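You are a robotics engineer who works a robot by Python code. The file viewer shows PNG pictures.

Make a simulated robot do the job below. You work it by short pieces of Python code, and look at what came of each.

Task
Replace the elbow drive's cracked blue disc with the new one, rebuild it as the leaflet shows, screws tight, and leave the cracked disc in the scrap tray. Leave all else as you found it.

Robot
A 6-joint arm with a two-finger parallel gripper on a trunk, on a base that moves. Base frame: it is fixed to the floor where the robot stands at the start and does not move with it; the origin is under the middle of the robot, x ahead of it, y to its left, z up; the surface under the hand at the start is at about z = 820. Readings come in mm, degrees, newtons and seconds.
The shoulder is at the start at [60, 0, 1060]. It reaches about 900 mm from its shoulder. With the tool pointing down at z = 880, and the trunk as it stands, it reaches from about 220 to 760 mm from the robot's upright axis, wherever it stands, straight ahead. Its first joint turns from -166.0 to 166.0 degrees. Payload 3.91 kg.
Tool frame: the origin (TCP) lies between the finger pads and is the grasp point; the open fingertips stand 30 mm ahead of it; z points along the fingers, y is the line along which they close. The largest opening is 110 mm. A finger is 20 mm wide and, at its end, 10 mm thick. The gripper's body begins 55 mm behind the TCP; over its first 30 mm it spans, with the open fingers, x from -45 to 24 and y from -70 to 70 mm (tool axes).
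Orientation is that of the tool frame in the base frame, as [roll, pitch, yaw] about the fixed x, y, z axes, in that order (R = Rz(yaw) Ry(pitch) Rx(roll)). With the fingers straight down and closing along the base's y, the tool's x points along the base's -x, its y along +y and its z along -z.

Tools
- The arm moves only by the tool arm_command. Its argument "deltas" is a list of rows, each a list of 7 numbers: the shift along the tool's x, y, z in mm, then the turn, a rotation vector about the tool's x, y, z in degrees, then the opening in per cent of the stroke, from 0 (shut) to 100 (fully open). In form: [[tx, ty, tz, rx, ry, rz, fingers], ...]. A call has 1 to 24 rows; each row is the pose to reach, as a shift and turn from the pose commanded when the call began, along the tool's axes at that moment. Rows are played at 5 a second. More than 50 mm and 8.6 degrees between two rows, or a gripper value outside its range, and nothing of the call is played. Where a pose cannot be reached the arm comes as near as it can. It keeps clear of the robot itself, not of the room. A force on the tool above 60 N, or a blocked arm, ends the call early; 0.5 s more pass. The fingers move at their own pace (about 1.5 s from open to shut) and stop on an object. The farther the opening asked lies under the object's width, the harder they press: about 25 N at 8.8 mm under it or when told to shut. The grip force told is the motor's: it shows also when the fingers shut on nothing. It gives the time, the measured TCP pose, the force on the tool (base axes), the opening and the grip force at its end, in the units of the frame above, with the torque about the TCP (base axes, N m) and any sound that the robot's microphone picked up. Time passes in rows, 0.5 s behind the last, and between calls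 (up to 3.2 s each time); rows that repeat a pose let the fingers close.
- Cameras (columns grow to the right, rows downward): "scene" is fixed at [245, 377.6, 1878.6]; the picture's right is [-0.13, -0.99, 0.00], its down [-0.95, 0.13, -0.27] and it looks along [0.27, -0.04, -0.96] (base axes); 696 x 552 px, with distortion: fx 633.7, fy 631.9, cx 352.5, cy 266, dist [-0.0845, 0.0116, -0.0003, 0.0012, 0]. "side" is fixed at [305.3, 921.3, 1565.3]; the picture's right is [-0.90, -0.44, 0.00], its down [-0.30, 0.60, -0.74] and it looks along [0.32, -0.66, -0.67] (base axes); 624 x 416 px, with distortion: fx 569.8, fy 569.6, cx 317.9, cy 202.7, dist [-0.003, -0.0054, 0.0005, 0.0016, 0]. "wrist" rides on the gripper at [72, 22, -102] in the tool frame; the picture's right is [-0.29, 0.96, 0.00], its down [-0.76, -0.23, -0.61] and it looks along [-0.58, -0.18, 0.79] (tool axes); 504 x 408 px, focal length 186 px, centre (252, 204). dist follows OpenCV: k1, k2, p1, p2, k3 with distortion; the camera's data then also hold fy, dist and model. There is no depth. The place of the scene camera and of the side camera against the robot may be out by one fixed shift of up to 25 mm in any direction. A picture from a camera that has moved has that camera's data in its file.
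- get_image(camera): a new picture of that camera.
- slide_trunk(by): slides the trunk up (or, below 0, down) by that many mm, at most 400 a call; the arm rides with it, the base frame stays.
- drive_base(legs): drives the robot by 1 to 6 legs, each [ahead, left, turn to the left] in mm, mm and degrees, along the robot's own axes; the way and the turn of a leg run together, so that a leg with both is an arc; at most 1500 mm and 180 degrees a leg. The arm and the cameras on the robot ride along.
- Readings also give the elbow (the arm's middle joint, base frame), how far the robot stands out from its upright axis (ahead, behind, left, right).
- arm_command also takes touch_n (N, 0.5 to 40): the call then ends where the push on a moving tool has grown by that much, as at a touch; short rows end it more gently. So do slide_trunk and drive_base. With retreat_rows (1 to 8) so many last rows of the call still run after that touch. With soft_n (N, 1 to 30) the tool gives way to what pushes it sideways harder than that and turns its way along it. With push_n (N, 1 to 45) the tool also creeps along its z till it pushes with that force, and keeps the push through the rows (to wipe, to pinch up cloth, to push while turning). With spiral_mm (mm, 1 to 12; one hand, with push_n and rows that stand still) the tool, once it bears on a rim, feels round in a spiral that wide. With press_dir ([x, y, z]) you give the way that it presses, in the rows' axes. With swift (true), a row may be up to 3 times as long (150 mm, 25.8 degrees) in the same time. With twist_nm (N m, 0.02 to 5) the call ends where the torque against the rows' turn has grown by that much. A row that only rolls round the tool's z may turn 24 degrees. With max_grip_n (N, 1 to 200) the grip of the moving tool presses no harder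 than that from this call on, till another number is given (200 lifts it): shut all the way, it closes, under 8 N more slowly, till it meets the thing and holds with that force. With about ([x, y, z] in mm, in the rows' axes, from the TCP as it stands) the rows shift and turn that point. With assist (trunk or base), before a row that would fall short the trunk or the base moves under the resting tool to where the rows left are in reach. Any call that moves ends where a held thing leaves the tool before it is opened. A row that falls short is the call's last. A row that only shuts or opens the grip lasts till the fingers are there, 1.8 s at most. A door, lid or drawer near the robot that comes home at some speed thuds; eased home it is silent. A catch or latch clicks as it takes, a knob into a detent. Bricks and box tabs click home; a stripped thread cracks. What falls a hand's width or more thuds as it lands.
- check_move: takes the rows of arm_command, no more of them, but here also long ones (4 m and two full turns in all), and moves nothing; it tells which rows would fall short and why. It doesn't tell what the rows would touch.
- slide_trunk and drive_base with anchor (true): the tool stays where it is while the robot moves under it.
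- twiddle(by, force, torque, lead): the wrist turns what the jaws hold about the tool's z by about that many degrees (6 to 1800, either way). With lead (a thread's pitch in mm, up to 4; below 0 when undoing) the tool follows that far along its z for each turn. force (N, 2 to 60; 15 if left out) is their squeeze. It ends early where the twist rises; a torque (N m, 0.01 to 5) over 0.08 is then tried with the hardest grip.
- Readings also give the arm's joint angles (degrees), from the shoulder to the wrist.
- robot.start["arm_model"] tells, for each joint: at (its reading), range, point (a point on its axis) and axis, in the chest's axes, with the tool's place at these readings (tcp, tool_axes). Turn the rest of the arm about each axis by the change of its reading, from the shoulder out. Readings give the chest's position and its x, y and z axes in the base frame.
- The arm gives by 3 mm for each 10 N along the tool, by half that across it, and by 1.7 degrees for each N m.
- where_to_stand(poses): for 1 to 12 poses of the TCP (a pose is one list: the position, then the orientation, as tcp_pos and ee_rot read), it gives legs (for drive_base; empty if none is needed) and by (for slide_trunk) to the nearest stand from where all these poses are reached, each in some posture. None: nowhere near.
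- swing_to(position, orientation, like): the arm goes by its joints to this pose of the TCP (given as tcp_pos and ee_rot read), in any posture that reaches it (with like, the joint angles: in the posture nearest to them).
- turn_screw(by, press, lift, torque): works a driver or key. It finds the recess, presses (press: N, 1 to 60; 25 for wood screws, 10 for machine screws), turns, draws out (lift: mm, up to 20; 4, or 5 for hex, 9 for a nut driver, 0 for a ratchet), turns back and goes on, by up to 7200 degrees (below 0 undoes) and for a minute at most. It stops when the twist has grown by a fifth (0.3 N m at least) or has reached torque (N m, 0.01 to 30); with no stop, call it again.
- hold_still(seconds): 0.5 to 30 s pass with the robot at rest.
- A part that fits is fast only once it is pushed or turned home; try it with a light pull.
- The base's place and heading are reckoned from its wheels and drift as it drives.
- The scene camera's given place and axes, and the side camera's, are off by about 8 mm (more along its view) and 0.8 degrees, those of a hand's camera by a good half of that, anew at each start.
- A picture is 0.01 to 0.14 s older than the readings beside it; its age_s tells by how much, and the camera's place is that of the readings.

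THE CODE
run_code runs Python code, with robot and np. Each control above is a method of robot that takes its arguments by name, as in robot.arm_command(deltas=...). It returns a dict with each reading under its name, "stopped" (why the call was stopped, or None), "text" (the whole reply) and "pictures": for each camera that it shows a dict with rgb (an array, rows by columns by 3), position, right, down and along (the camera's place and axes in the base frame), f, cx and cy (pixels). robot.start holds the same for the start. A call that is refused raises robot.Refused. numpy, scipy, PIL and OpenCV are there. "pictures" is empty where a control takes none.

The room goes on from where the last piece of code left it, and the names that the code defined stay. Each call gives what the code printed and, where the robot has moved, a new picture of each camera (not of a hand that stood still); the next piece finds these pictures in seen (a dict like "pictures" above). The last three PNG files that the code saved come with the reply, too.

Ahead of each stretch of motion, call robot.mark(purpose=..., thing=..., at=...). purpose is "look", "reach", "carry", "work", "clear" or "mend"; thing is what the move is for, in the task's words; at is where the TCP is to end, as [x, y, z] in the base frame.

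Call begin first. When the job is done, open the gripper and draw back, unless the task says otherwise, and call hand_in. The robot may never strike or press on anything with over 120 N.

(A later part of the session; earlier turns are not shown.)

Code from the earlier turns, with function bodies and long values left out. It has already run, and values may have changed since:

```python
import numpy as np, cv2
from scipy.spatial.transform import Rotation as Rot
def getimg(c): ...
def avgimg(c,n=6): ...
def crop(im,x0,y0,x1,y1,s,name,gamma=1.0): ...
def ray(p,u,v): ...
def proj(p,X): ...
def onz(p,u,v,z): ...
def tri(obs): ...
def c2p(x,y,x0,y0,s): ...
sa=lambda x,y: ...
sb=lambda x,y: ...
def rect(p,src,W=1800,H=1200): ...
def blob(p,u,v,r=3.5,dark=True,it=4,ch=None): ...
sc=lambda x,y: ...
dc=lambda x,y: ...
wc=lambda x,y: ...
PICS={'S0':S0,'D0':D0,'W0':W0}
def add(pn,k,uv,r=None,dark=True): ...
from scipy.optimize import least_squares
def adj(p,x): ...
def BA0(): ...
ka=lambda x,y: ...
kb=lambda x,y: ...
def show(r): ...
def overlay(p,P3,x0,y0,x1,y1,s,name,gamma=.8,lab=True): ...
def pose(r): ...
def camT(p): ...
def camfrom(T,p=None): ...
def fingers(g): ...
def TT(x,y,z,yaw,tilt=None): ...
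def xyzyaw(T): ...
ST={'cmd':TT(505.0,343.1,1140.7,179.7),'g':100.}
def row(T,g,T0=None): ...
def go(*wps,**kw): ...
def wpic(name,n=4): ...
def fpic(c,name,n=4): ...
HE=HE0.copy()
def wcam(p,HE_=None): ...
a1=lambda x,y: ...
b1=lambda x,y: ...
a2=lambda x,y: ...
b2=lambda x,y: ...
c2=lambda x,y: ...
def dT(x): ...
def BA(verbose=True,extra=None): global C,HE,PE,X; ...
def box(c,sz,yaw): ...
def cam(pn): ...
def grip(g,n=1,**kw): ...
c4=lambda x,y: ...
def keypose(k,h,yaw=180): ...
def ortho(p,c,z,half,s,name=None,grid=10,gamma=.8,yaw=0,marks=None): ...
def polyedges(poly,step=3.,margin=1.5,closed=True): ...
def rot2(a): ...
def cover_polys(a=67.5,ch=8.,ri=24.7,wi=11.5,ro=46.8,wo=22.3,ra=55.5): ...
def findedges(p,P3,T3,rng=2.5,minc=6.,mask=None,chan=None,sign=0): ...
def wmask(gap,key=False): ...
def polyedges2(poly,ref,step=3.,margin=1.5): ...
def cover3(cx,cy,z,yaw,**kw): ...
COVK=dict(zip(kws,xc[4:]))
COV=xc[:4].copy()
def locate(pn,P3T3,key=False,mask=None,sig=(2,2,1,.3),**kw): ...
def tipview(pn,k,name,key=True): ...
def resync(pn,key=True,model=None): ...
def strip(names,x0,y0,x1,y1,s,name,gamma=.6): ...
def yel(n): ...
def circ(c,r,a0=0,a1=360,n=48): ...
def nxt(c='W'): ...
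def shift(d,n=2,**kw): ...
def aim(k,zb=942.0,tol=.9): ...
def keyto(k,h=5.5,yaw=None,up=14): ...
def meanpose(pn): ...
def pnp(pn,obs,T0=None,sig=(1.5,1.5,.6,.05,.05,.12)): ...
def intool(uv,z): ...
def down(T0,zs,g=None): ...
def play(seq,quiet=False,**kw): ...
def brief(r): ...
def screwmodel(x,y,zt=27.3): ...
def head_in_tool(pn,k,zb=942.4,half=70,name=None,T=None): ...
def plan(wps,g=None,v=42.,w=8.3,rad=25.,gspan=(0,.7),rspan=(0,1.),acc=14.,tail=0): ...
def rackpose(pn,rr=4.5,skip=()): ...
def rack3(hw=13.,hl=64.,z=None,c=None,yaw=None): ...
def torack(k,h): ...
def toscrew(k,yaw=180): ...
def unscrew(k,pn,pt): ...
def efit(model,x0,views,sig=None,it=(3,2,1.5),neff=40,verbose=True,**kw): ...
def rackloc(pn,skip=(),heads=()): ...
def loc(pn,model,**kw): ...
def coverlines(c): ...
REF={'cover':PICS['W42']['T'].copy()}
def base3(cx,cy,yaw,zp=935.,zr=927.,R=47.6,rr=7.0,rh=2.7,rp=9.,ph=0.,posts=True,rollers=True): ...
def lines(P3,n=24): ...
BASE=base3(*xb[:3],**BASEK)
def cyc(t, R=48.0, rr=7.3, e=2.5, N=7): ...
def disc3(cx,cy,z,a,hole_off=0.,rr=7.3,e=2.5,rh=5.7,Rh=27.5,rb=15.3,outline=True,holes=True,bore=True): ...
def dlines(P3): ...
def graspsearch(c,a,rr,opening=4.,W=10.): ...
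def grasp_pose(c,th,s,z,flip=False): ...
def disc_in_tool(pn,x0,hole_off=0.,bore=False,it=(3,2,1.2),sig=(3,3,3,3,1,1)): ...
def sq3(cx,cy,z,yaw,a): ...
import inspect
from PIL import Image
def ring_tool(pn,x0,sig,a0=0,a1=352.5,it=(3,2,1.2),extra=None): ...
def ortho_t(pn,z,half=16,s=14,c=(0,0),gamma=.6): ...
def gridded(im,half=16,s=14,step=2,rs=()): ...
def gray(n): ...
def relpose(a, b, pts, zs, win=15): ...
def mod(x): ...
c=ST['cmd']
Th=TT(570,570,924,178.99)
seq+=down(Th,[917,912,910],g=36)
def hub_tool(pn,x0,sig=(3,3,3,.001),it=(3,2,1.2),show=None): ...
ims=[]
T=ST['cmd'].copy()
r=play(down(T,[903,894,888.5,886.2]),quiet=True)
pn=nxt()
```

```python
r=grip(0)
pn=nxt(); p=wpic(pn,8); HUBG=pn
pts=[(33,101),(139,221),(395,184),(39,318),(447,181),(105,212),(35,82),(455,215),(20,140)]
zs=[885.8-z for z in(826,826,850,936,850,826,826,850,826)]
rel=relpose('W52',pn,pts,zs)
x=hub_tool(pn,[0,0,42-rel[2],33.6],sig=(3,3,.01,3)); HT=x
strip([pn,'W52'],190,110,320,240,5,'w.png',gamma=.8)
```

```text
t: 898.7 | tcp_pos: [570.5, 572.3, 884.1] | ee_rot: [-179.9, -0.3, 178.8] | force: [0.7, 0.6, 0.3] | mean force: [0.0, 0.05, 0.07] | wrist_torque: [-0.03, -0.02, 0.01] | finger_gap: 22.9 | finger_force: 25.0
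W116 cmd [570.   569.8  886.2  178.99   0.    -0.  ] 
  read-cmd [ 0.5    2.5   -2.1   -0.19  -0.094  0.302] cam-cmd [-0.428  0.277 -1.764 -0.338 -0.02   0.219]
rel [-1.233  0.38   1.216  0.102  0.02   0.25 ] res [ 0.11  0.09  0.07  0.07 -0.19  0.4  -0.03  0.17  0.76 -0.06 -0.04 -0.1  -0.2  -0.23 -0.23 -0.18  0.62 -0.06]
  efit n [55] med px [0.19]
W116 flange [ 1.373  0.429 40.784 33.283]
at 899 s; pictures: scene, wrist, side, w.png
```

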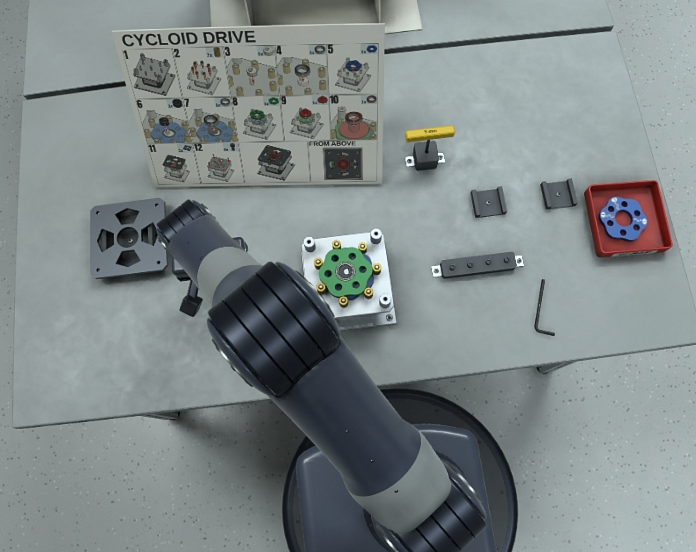

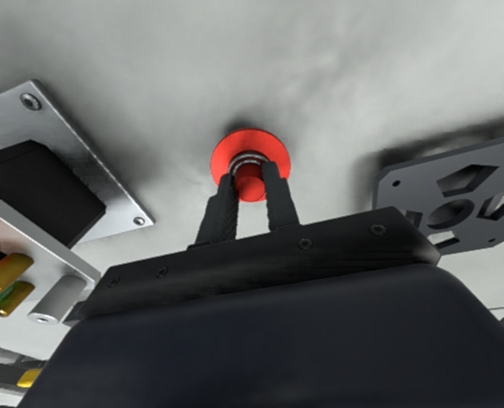

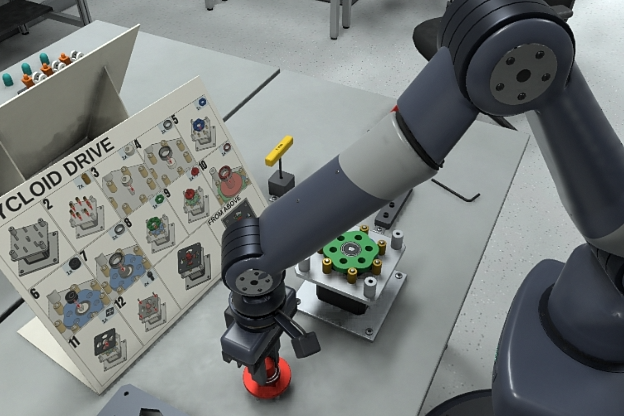

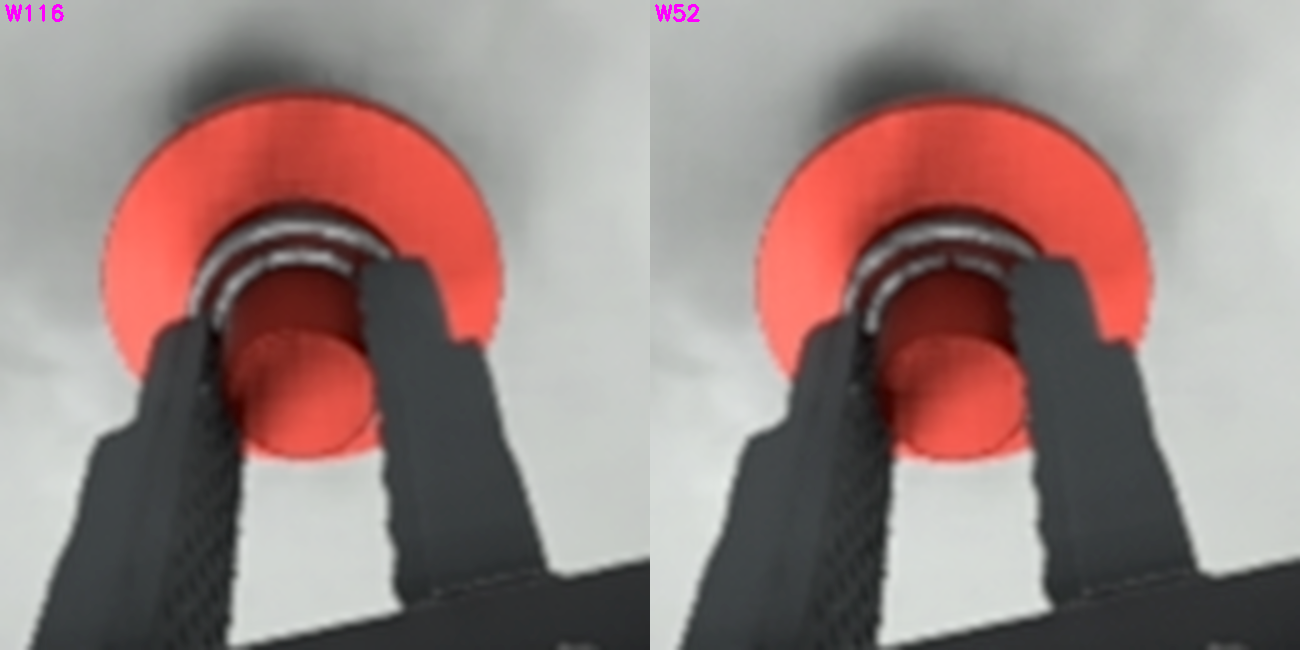

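```python
robot.mark(purpose="carry", thing="red hub into the discs", at=[534.1,364.4,972.7])
c=ST['cmd']; Tb=TT(534.2,364.2,1013,178.9)
seq=plan([TT(c[0,3],c[1,3],960,0),TT(560,510,1035,0),TT(534.2,364.2,1035,0),Tb],rad=22,acc=9)+down(Tb,[1007,1003,1000,998,997])
r=play(seq)
pn=nxt(); p=wpic(pn,6); T=loc(pn,BASE,it=(4,3,2,1.2))
x=hub_tool(pn,HT,sig=(3,3,.01,3))
print('hub centre',T[:3,:3]@x[:3]+T[:3,3])
d=fpic('side',nxt('D'),10); crop(d['rgb'],300,200,410,300,9,'d.png',gamma=.8)
overlay(cam(pn),{str(i):BASE[0][i] for i in range(len(BASE[0]))},120,40,380,270,4,'w.png',lab=False)
```

```text
t: 902.6 | tcp_pos: [532.4, 364.6, 996.7] | ee_rot: [-180.0, -0.3, 178.8] | force: [-0.4, -0.3, -1.5] | wrist_torque: [0.01, 0.02, -0.02] | finger_gap: 22.9 | finger_force: 24.9
W117 cmd [534.2 364.2 997.  178.9   0.   -0. ] 
  read-cmd [-1.8    0.4   -0.3   -0.1    0.006  0.3  ] cam-cmd [ 0.592 -0.444 -0.061 -0.172  0.028  0.281]
  efit n [179] med px [0.21]
  located W117 offset [ 0.817 -0.466  0.197 -0.037]
  actual [534.413 363.712 997.016 178.827   0.017   0.291] minus cmd [ 0.213 -0.488  0.016 -0.073  0.017  0.291]
  efit n [53] med px [0.18]
W117 flange [ 1.562  0.328 40.784 33.265]
hub centre [532.652 364.084 956.24 ]
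at 903 s; pictures: scene, wrist, side, d.png, w.png
```

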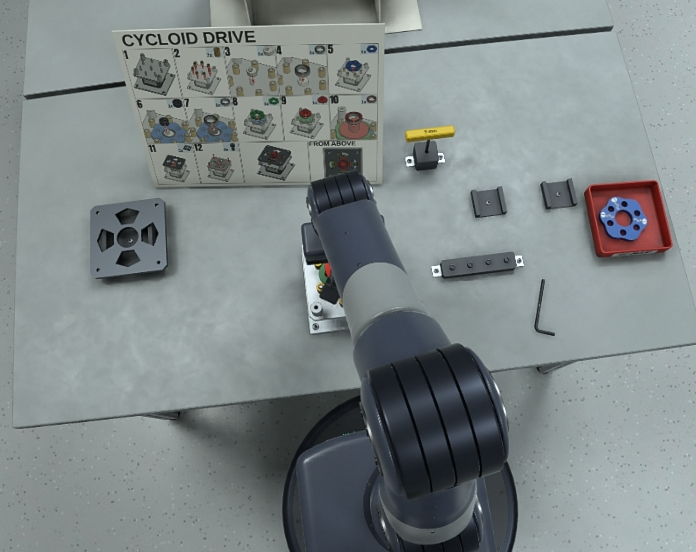

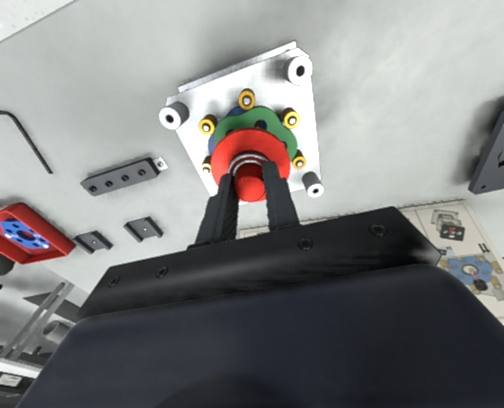

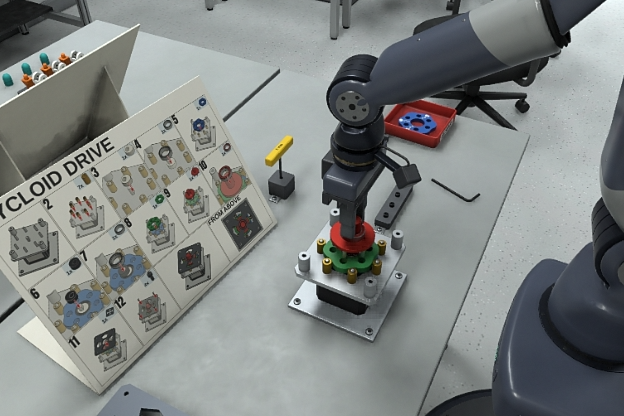

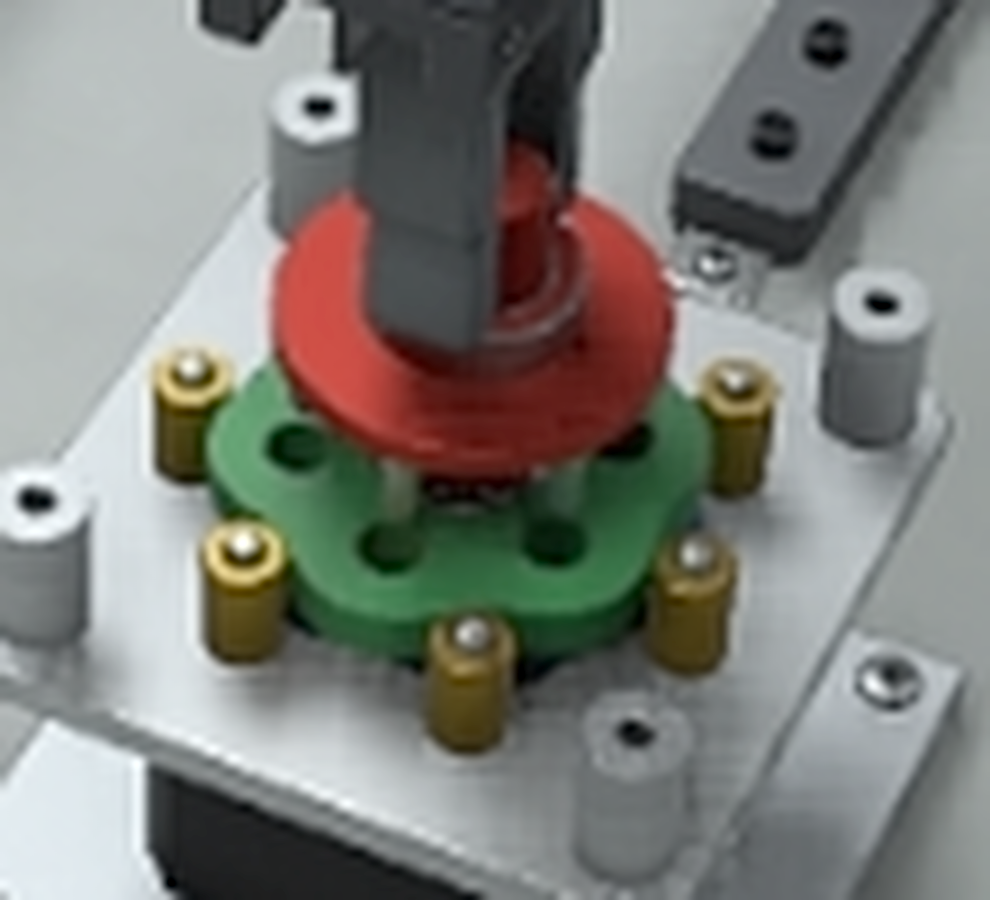

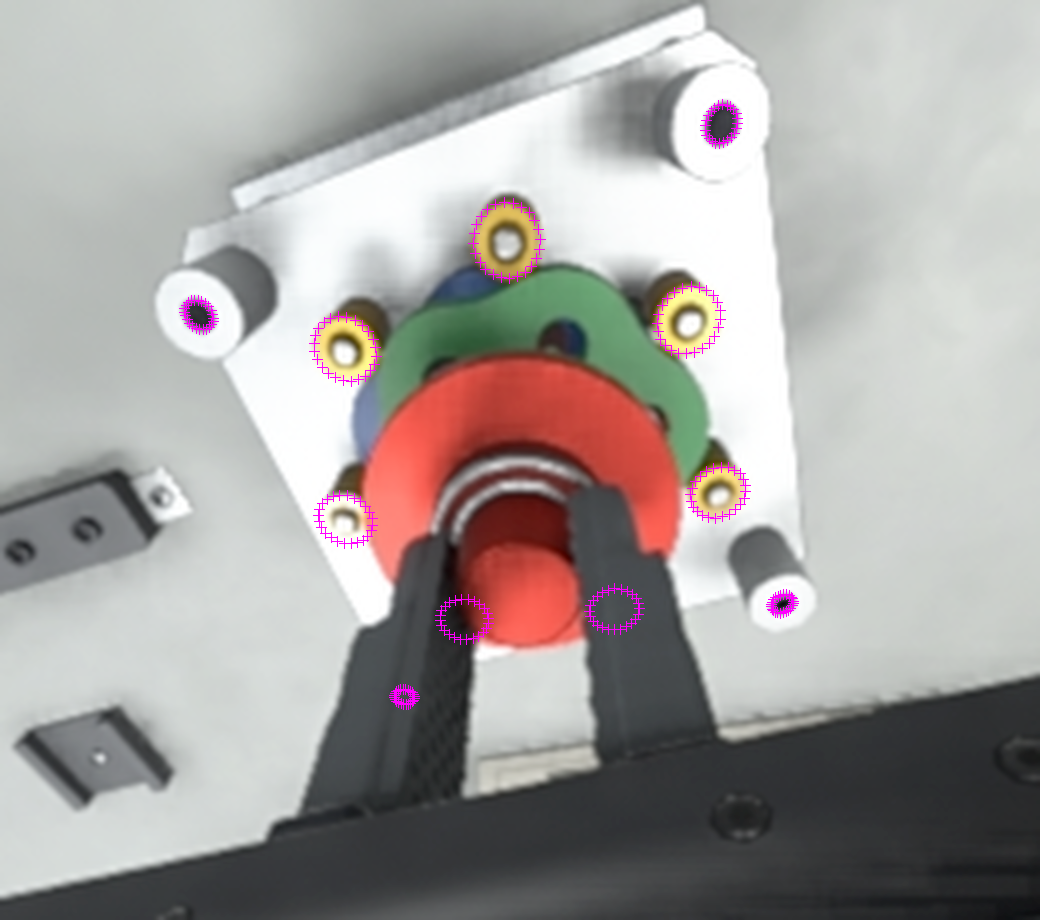

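```python
T=ST['cmd'].copy(); T[1,3]+=0.5
r=play(down(T,[996,995,994,993,992,990.5,989,987,985,983.5,982.5,981.5,980,978,976,974.5,973,972,971,970]),touch_n=4)
pn=nxt(); p=wpic(pn,6); T=loc(pn,BASE,it=(4,3,2,1.2)); print(r['force'])
x=hub_tool(pn,HT,sig=(3,3,.01,3))
print('hub centre',T[:3,:3]@x[:3]+T[:3,3])
strip([pn,'W49'],140,70,370,260,3,'w.png',gamma=.8)
```

```text
t: 907.2 | tcp_pos: [534.8, 365.6, 971.9] | ee_rot: [-180.0, -0.3, 178.8] | force: [-1.3, 0.6, -2.0] | wrist_torque: [0.02, -0.01, 0.02] | finger_gap: 22.9 | finger_force: 25.3 | stopped in row 20: the force on the tool changed by as much as was asked; the commanded pose now lies on the row's line, as far along as the tool got
W119 cmd [534.2 364.7 971.9 178.9   0.   -0. ] 
  read-cmd [ 0.6    0.9    0.    -0.1    0.006  0.3  ] cam-cmd [-1.015  0.204  0.476 -0.279  0.073  0.317]
  efit n [180] med px [0.26]
  located W119 offset [ 0.964 -1.656  0.364  0.031]
  actual [534.956 363.596 972.502 178.841   0.039   0.308] minus cmd [ 0.756 -1.104  0.602 -0.059  0.039  0.308]
[-1.3, 0.6, -2.0]
  efit n [55] med px [0.18]
W119 flange [ 1.421  0.28  40.784 33.387]
hub centre [533.321 363.933 931.727]
at 907 s; pictures: scene, wrist, side, w.png
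```

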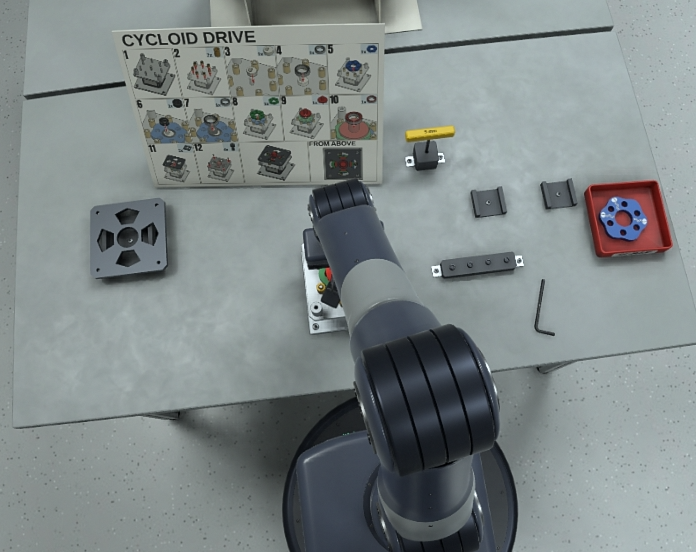

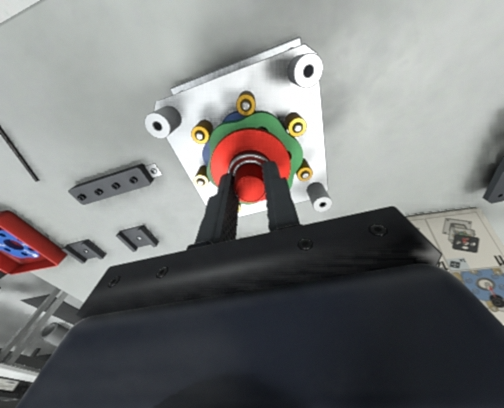

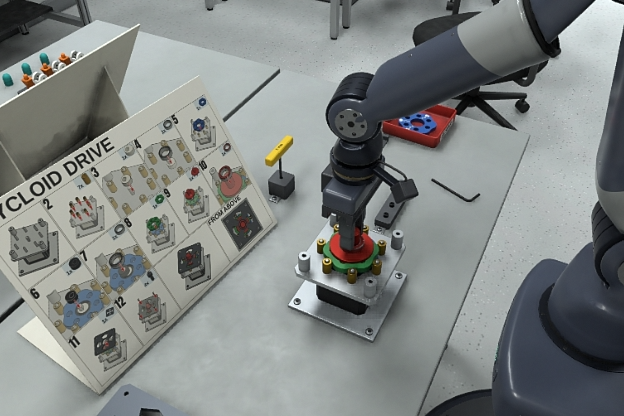

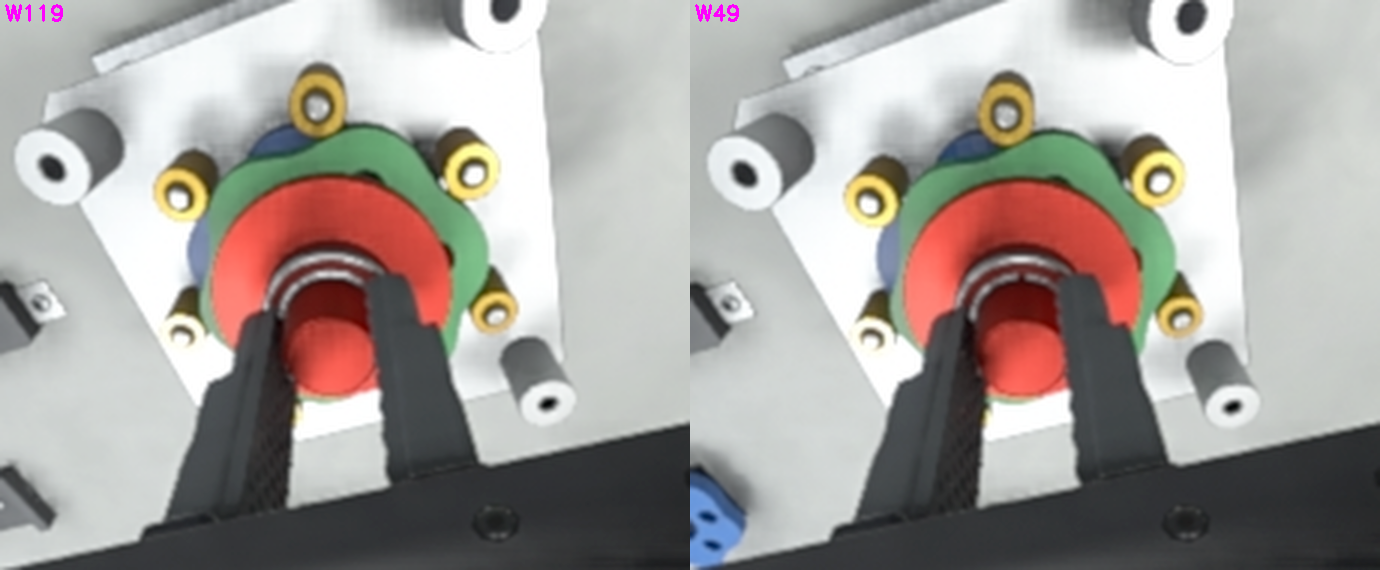

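```python
T=ST['cmd'].copy(); T[0,3]-=0.5; T[1,3]+=0.75
r=play([(T,0),(T,0)]); 
pn=nxt(); p=wpic(pn,6); T=loc(pn,BASE,it=(4,3,2,1.2))
x=hub_tool(pn,HT,sig=(3,3,.01,3))
print('hub centre',T[:3,:3]@x[:3]+T[:3,3])
x49=hub_tool('W49',[0,0,42,33.6],sig=(3,3,.01,3)); print(REF['hub'][:3,:3]@x49[:3]+REF['hub'][:3,3])
```

```text
t: 907.8 | tcp_pos: [534.6, 365.6, 971.9] | ee_rot: [-180.0, -0.3, 178.8] | force: [1.2, 0.6, 1.6] | wrist_torque: [-0.02, 0.02, -0.03] | finger_gap: 22.9 | finger_force: 25.0
W120 cmd [533.7  365.45 971.9  178.9    0.    -0.  ] 
  read-cmd [ 0.9    0.15   0.    -0.1    0.006  0.3  ] cam-cmd [-0.869 -0.69   0.419 -0.272  0.044  0.292]
  efit n [182] med px [0.23]
  located W120 offset [ 0.747 -0.848  0.375  0.073]
  actual [534.462 364.332 972.484 178.887   0.024   0.296] minus cmd [ 0.762 -1.118  0.584 -0.013  0.024  0.296]
  efit n [54] med px [0.11]
W120 flange [ 1.528  0.222 40.784 33.311]
hub centre [532.728 364.601 931.709]
  efit n [52] med px [0.13]
W49 flange [-0.025  0.098 42.    33.571]
[532.941 364.942 931.942]
at 908 s; pictures: scene, wrist, side
```

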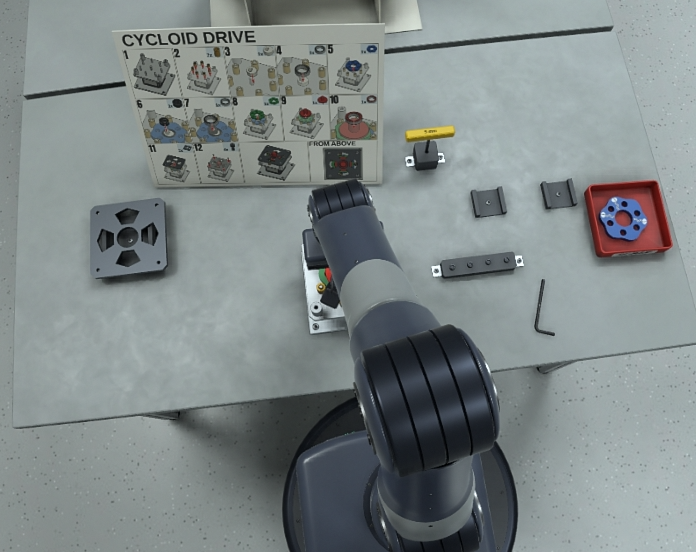

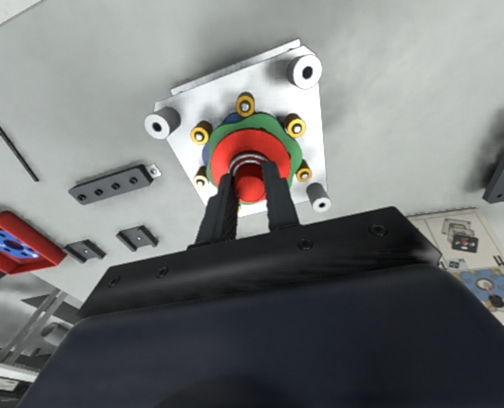

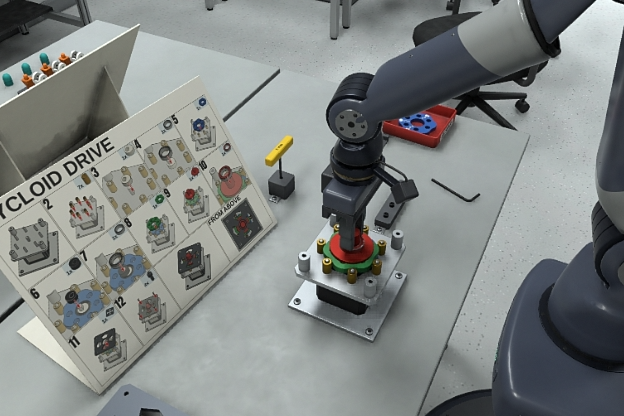

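```python
robot.mark(purpose="clear", thing="red hub", at=[533.7,365.4,1010])
r=grip(33,quiet=True); print(r['finger_gap'])
c=ST['cmd']
robot.mark(purpose="reach", thing="cover", at=[672.5,739,871.5])
Tc=TT(672.5,739,902,178.99)
seq=plan([TT(c[0,3],c[1,3],1018,0),TT(610,600,1005,0),TT(672.5,739,950,0),Tc],rad=22,acc=9,g=54,gspan=(.15,.7))
seq+=down(Tc,[895,890,888],g=54)
r=play(seq)
pn=nxt(); p=wpic(pn,6); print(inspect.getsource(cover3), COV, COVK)
def cover_tool(pn,x0,it=(3,2,1.2),sig=(3,3,3,3,.3,.3),show=None):
    p=PICS[pn]; hc=camfrom(HE,p); F=np.diag([1,-1,-1.])
    def model(x):
        P3,T3=cover3(0,0,0,x[3],**COVK); R=Rot.from_rotvec(np.radians([x[4],x[5],0])).as_matrix()@F
        return P3@R.T+x[:3],T3@R.T
    x=efit(model,x0,[(hc,wmask(p['gap']))],sig=sig,it=it); print(pn,'  cover in tool',x)
    if show:
        P3,_=model(x); overlay(hc,{str(i):P3[i] for i in range(0,len(P3),2)},90,20,400,270,3,show,lab=False)
    return x
x42=cover_tool('W42',[0,0,22.5,180,0,0])
x=cover_tool(pn,[0,0,39,180,0,0],it=(5,3,2,1.2),show='w.png')
```

```text
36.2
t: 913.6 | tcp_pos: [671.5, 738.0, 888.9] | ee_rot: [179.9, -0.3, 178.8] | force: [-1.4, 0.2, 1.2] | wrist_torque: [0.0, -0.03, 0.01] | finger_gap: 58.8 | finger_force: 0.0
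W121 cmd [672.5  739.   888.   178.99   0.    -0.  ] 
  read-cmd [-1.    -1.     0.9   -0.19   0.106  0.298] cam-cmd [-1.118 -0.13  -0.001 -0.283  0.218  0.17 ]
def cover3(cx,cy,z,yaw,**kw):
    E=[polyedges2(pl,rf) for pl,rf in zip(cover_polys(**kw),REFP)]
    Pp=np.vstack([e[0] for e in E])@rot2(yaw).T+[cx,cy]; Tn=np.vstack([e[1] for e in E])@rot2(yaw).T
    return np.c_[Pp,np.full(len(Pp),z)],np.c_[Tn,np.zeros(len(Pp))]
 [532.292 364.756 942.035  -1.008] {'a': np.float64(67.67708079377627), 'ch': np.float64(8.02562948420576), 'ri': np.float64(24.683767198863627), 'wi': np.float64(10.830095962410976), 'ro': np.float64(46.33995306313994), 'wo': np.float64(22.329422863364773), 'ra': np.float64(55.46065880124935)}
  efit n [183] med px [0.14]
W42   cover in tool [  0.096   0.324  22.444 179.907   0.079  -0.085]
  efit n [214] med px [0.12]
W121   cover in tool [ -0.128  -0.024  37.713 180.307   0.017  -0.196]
at 914 s; pictures: scene, wrist, side, w.png
```

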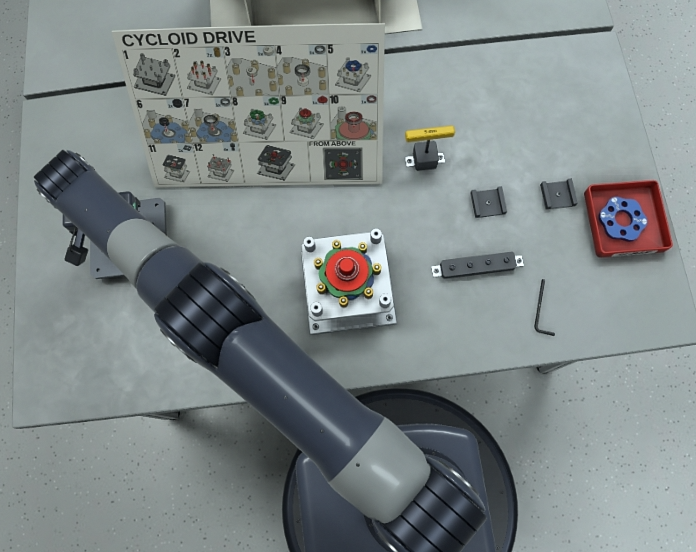

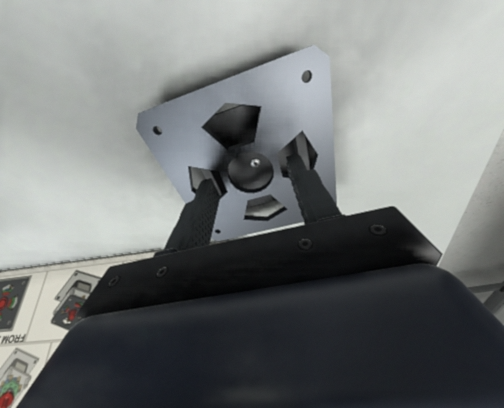

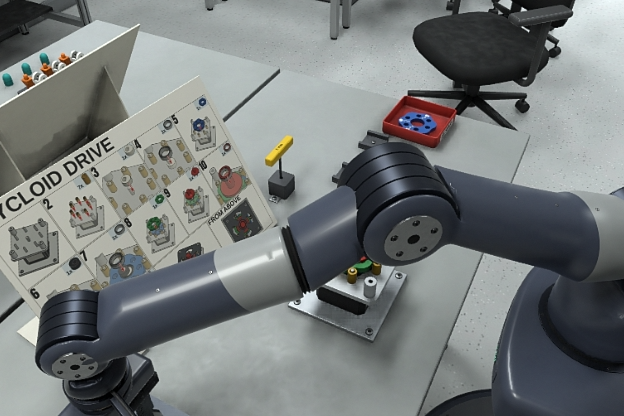

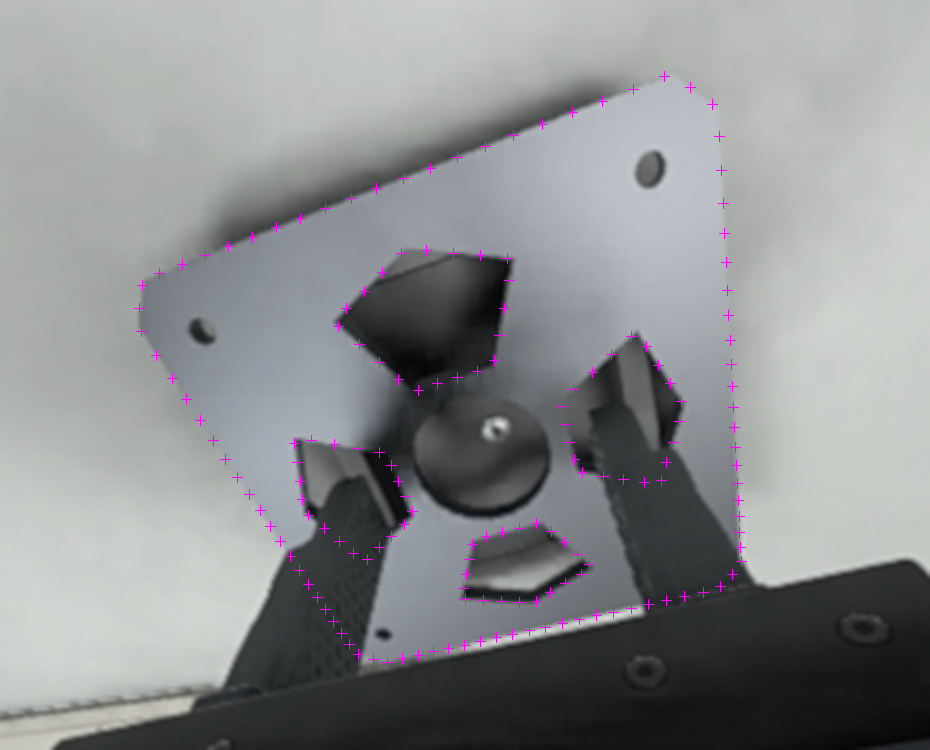

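```python
T=ST['cmd'].copy()
T[:3,:3]=Rot.from_rotvec([0,0,np.radians(.25)]).as_matrix()@T[:3,:3]
r=play(down(T,[883,879,876,874,872.8]),touch_n=4)
pn=nxt(); p=wpic(pn,6); x=cover_tool(pn,[0,0,23,180,0,0],it=(4,3,2,1.2))
```

```text
t: 915.0 | tcp_pos: [672.1, 738.8, 873.9] | ee_rot: [179.9, -0.3, 179.3] | force: [-0.2, 0.6, 0.6] | wrist_torque: [-0.05, 0.02, 0.03] | finger_gap: 58.8 | finger_force: 0.0
W122 cmd [672.5  739.   872.8  179.24   0.    -0.  ] 
  read-cmd [-0.4   -0.2    1.1    0.06   0.104  0.299] cam-cmd [-0.712 -0.918  0.386 -0.095  0.03   0.323]
  efit n [187] med px [0.11]
W122   cover in tool [  0.267   0.247  23.578 179.798   0.028  -0.334]
at 915 s; pictures: scene, wrist, side
```

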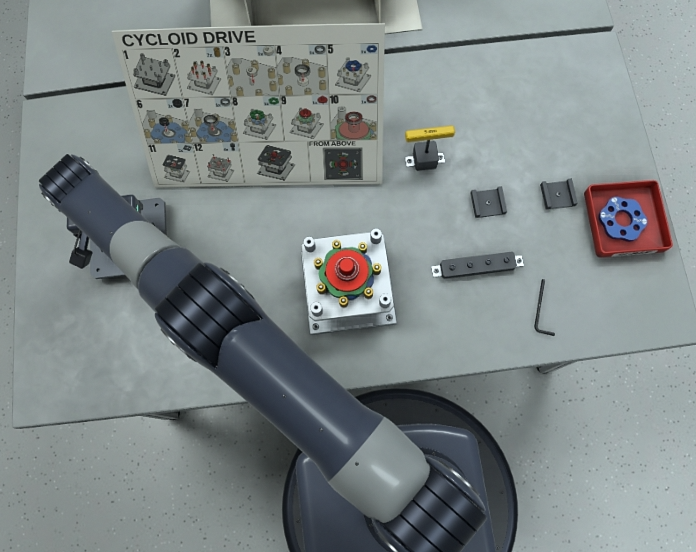

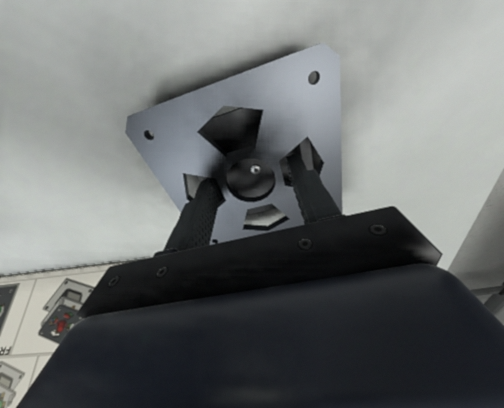

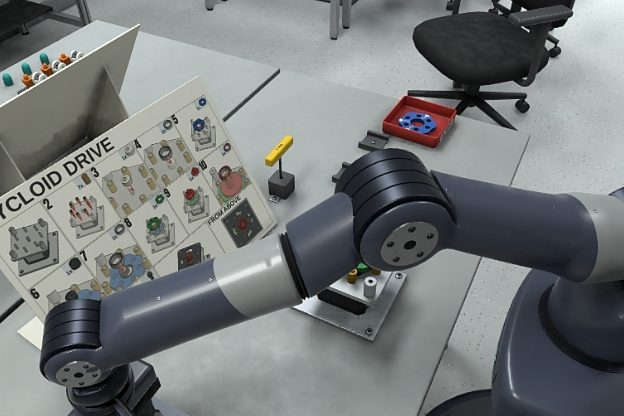

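```python
r=grip(0)
pn=nxt(); p=wpic(pn,6); CT=cover_tool(pn,[0.2,0.3,23.6,180,0,0])
```

```text
t: 916.1 | tcp_pos: [671.6, 739.1, 874.0] | ee_rot: [180.0, -0.3, 179.3] | force: [0.1, -1.3, 0.3] | mean force: [0.09, -0.14, 0.49] | wrist_torque: [0.06, -0.13, 0.04] | finger_gap: 48.9 | finger_force: 24.8
W123 cmd [672.5  739.   872.8  179.24   0.    -0.  ] 
  read-cmd [-0.9    0.1    1.2    0.06   0.004  0.3  ] cam-cmd [-1.573  0.4    0.232 -0.101 -0.012  0.299]
  efit n [190] med px [0.1]
W123   cover in tool [  0.578   0.323  23.085 179.833   0.028  -0.307]
at 916 s; pictures: scene, wrist, side
```

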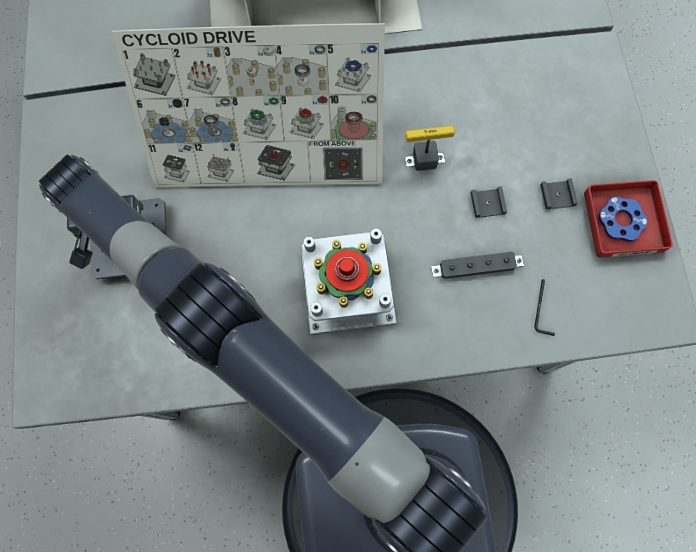

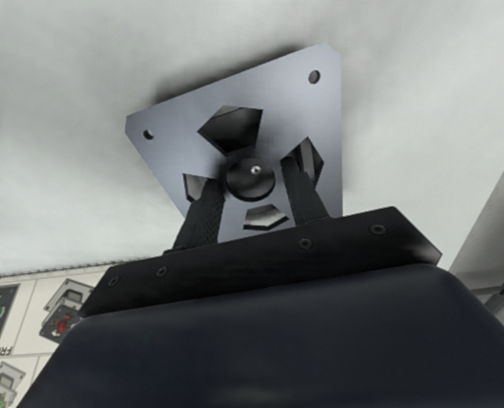

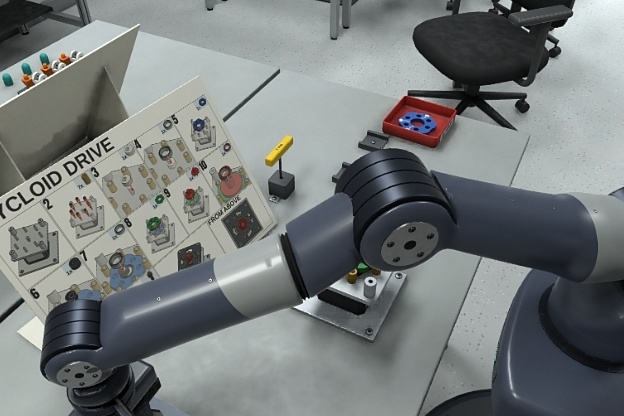

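```python
robot.mark(purpose="carry", thing="cover onto the posts", at=[532.8,364.4,965])
c=ST['cmd']; Tb=TT(532.5,365.1,1003,179.2)
seq=plan([TT(c[0,3],c[1,3],925,0),TT(610,600,1022,0),TT(532.5,365.1,1022,0),Tb],rad=22,acc=8,v=38)+down(Tb,[998,995])
r=play(seq)
if not r['stopped']:
    r=play(down(Tb,[991,986,981,977.5,975]),touch_n=4)
pn=nxt(); p=wpic(pn,8); x=cover_tool(pn,CT)
strip([pn,'W42'],110,30,360,260,3,'w.png',gamma=.7)
```

```text
t: 920.5 | tcp_pos: [531.6, 365.6, 996.3] | ee_rot: [180.0, -0.3, 179.3] | force: [0.3, 0.1, -3.2] | wrist_torque: [0.0, -0.02, 0.0] | finger_gap: 48.9 | finger_force: 24.6
t: 922.4 | tcp_pos: [532.1, 364.7, 975.6] | ee_rot: [180.0, -0.3, 179.3] | force: [-0.4, -0.1, -4.4] | wrist_torque: [0.01, 0.0, 0.0] | finger_gap: 48.9 | finger_force: 25.5
W124 cmd [532.5 365.1 975.  179.2   0.   -0. ] 
  read-cmd [-0.4   -0.4    0.6    0.1    0.004  0.3  ] cam-cmd [-0.582 -0.845  1.713  0.035 -0.048  0.326]
  efit n [192] med px [0.13]
W124   cover in tool [  0.511   0.326  23.266 179.87    0.008  -0.272]
at 922 s; pictures: scene, wrist, side, w.png
```

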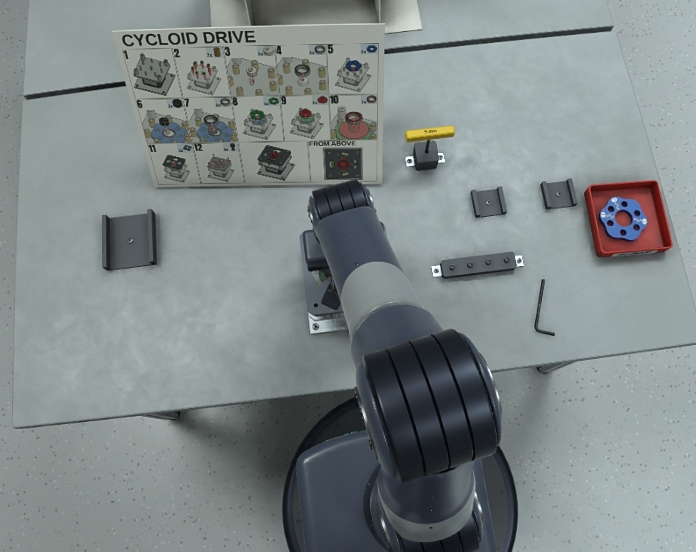

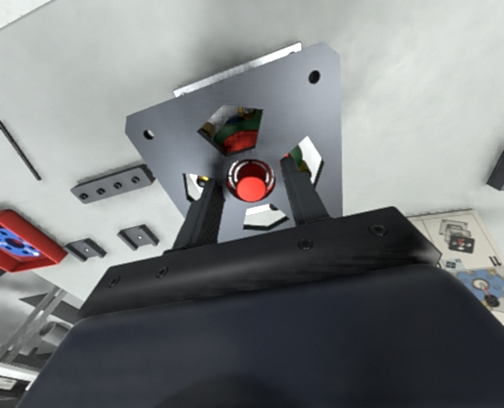

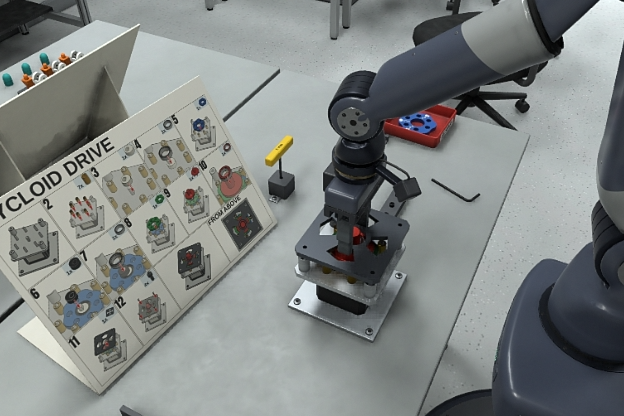

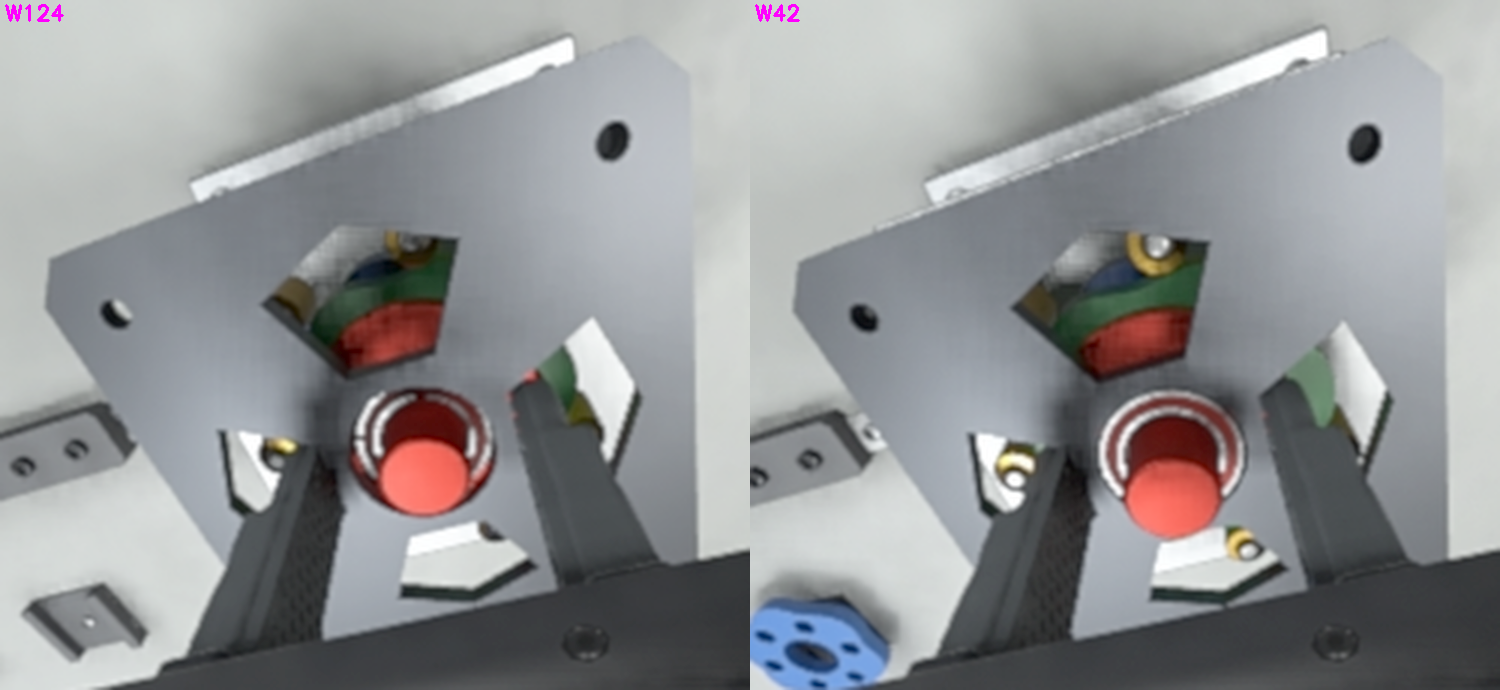

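```python
def bgloc(pn,ref='W120',show=False):
    Tr=PICS[ref]['T']
    pts=[(173,88),(299,40),(87,194),(101,190),(117,184),(134,179),(137,236),(84,249),(38,179),(64,259),(489,183),(457,238),(20,232),(487,292),(412,216),(70,191)]
    zw=[826,826,840,840,840,840,823,823,822,849,830,850,833,900,821,835]
    A=gray(ref).astype(np.uint8); B=gray(pn).astype(np.uint8)
    cr=camfrom(Tr@HE,PICS[ref]); P=np.array([onz(cr,u,v,z) for (u,v),z in zip(pts,zw)])
    T0=meanpose(pn); q0=np.array(pts,np.float32).reshape(-1,1,2)
    qi=proj(camfrom(T0@HE,PICS[pn]),P).astype(np.float32).reshape(-1,1,2)
    q1,st,er=cv2.calcOpticalFlowPyrLK(A,B,q0,qi.copy(),winSize=(11,11),maxLevel=0,criteria=(3,50,.001),flags=cv2.OPTFLOW_USE_INITIAL_FLOW); q1=q1[:,0]
    def mk(x):
        T=T0.copy(); T[:3,3]+=x[:3]; T[:3,:3]=Rot.from_rotvec(np.radians(x[3:])).as_matrix()@T[:3,:3]; return T
    s=least_squares(lambda x:np.r_[((proj(camfrom(mk(x)@HE,PICS[pn]),P)-q1)/.15).ravel(),x/np.array([2,2,2,.05,.05,.15])],np.zeros(6),loss='cauchy')
    T=mk(s.x); print('bg',xyzyaw(T),'res',np.round(np.hypot(*(s.fun[:-6]*.15).reshape(-1,2).T),2)); return T
T=bgloc(pn); print('cover centre',T[:3,:3]@x[:3]+T[:3,3], 'yaw',xyzyaw(T)[3]+x[3]-360)
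T42=bgloc('W42'); print('ref cover centre',T42[:3,:3]@x42[:3]+T42[:3,3],'yaw',xyzyaw(T42)[3]+x42[3]-360)
def shaft(pn,T):
    c=camfrom(T@HE,PICS[pn]); m=np.ones((408,504),bool)
    xx=efit(lambda x:circ([x[0],x[1],961],x[2],0,352.5,48),[532.6,364.7,11.6],[(c,m)],sig=(2,2,.5),it=(2,1.2)); print(pn,'shaft',xx); return xx
shaft(pn,T); shaft('W42',T42)
```

```text
bg [531.991 363.733 975.615 179.332  -0.005   0.296] res [  0.08   0.05   0.22   0.07   0.06   0.05   0.3    0.07   0.1    0.31 201.36   0.24   0.4    0.07   2.69   0.22]
cover centre [531.363 364.062 952.351] yaw -0.7986116040342495
bg [533.129 364.491 964.194 179.303   0.07    0.138] res [  0.07   0.01   0.16   0.13   0.05   0.04   3.4    0.14   0.07   0.3  197.44   0.05  25.79   1.17   2.28   0.12]
ref cover centre [532.984 364.843 941.751] yaw -0.7901300043219521
  efit n [45] med px [0.21]
W124 shaft [533.611 364.512  11.218]
  efit n [46] med px [0.24]
W42 shaft [532.926 365.204  10.861]
at 922 s; pictures: none, as the robot has not moved
```

```python
T=ST['cmd'].copy(); T[0,3]+=0.9; T[1,3]+=1.0
T[:3,:3]=Rot.from_rotvec([0,0,np.radians(-.1)]).as_matrix()@T[:3,:3]
r=play(down(T,[974,973,972.3]),touch_n=4)
pn=nxt(); p=wpic(pn,8); x=cover_tool(pn,CT)
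T=bgloc(pn); print('cover centre',T[:3,:3]@x[:3]+T[:3,3], 'yaw',xyzyaw(T)[3]+x[3]-360); shaft(pn,T)
strip([pn,'W42'],210,140,295,220,8,'w.png',gamma=.7)
```

```text
t: 923.3 | tcp_pos: [533.9, 366.8, 972.2] | ee_rot: [-179.9, -0.3, 179.3] | force: [0.2, 0.1, -3.1] | wrist_torque: [-0.01, 0.0, 0.0] | finger_gap: 48.9 | finger_force: 24.9
W125 cmd [533.4 366.1 972.3 179.1   0.   -0. ] 
  read-cmd [ 0.5    0.7   -0.1    0.2   -0.096  0.301] cam-cmd [-0.217 -0.522  0.106  0.072 -0.047  0.332]
  efit n [193] med px [0.15]
W125   cover in tool [  0.514   0.348  23.329 179.923   0.033  -0.264]
bg [533.508 365.381 973.117 179.35   -0.008   0.333] res [  0.03   0.1    0.12   0.03   0.04   0.06   0.27   0.07   0.04   0.31 204.48   0.17   1.26   0.06   3.32   0.18]
cover centre [532.862 365.732 949.791] yaw -0.7267406623615216
  efit n [47] med px [0.2]
W125 shaft [533.335 364.445  10.901]
at 923 s; pictures: scene, wrist, side, w.png
```

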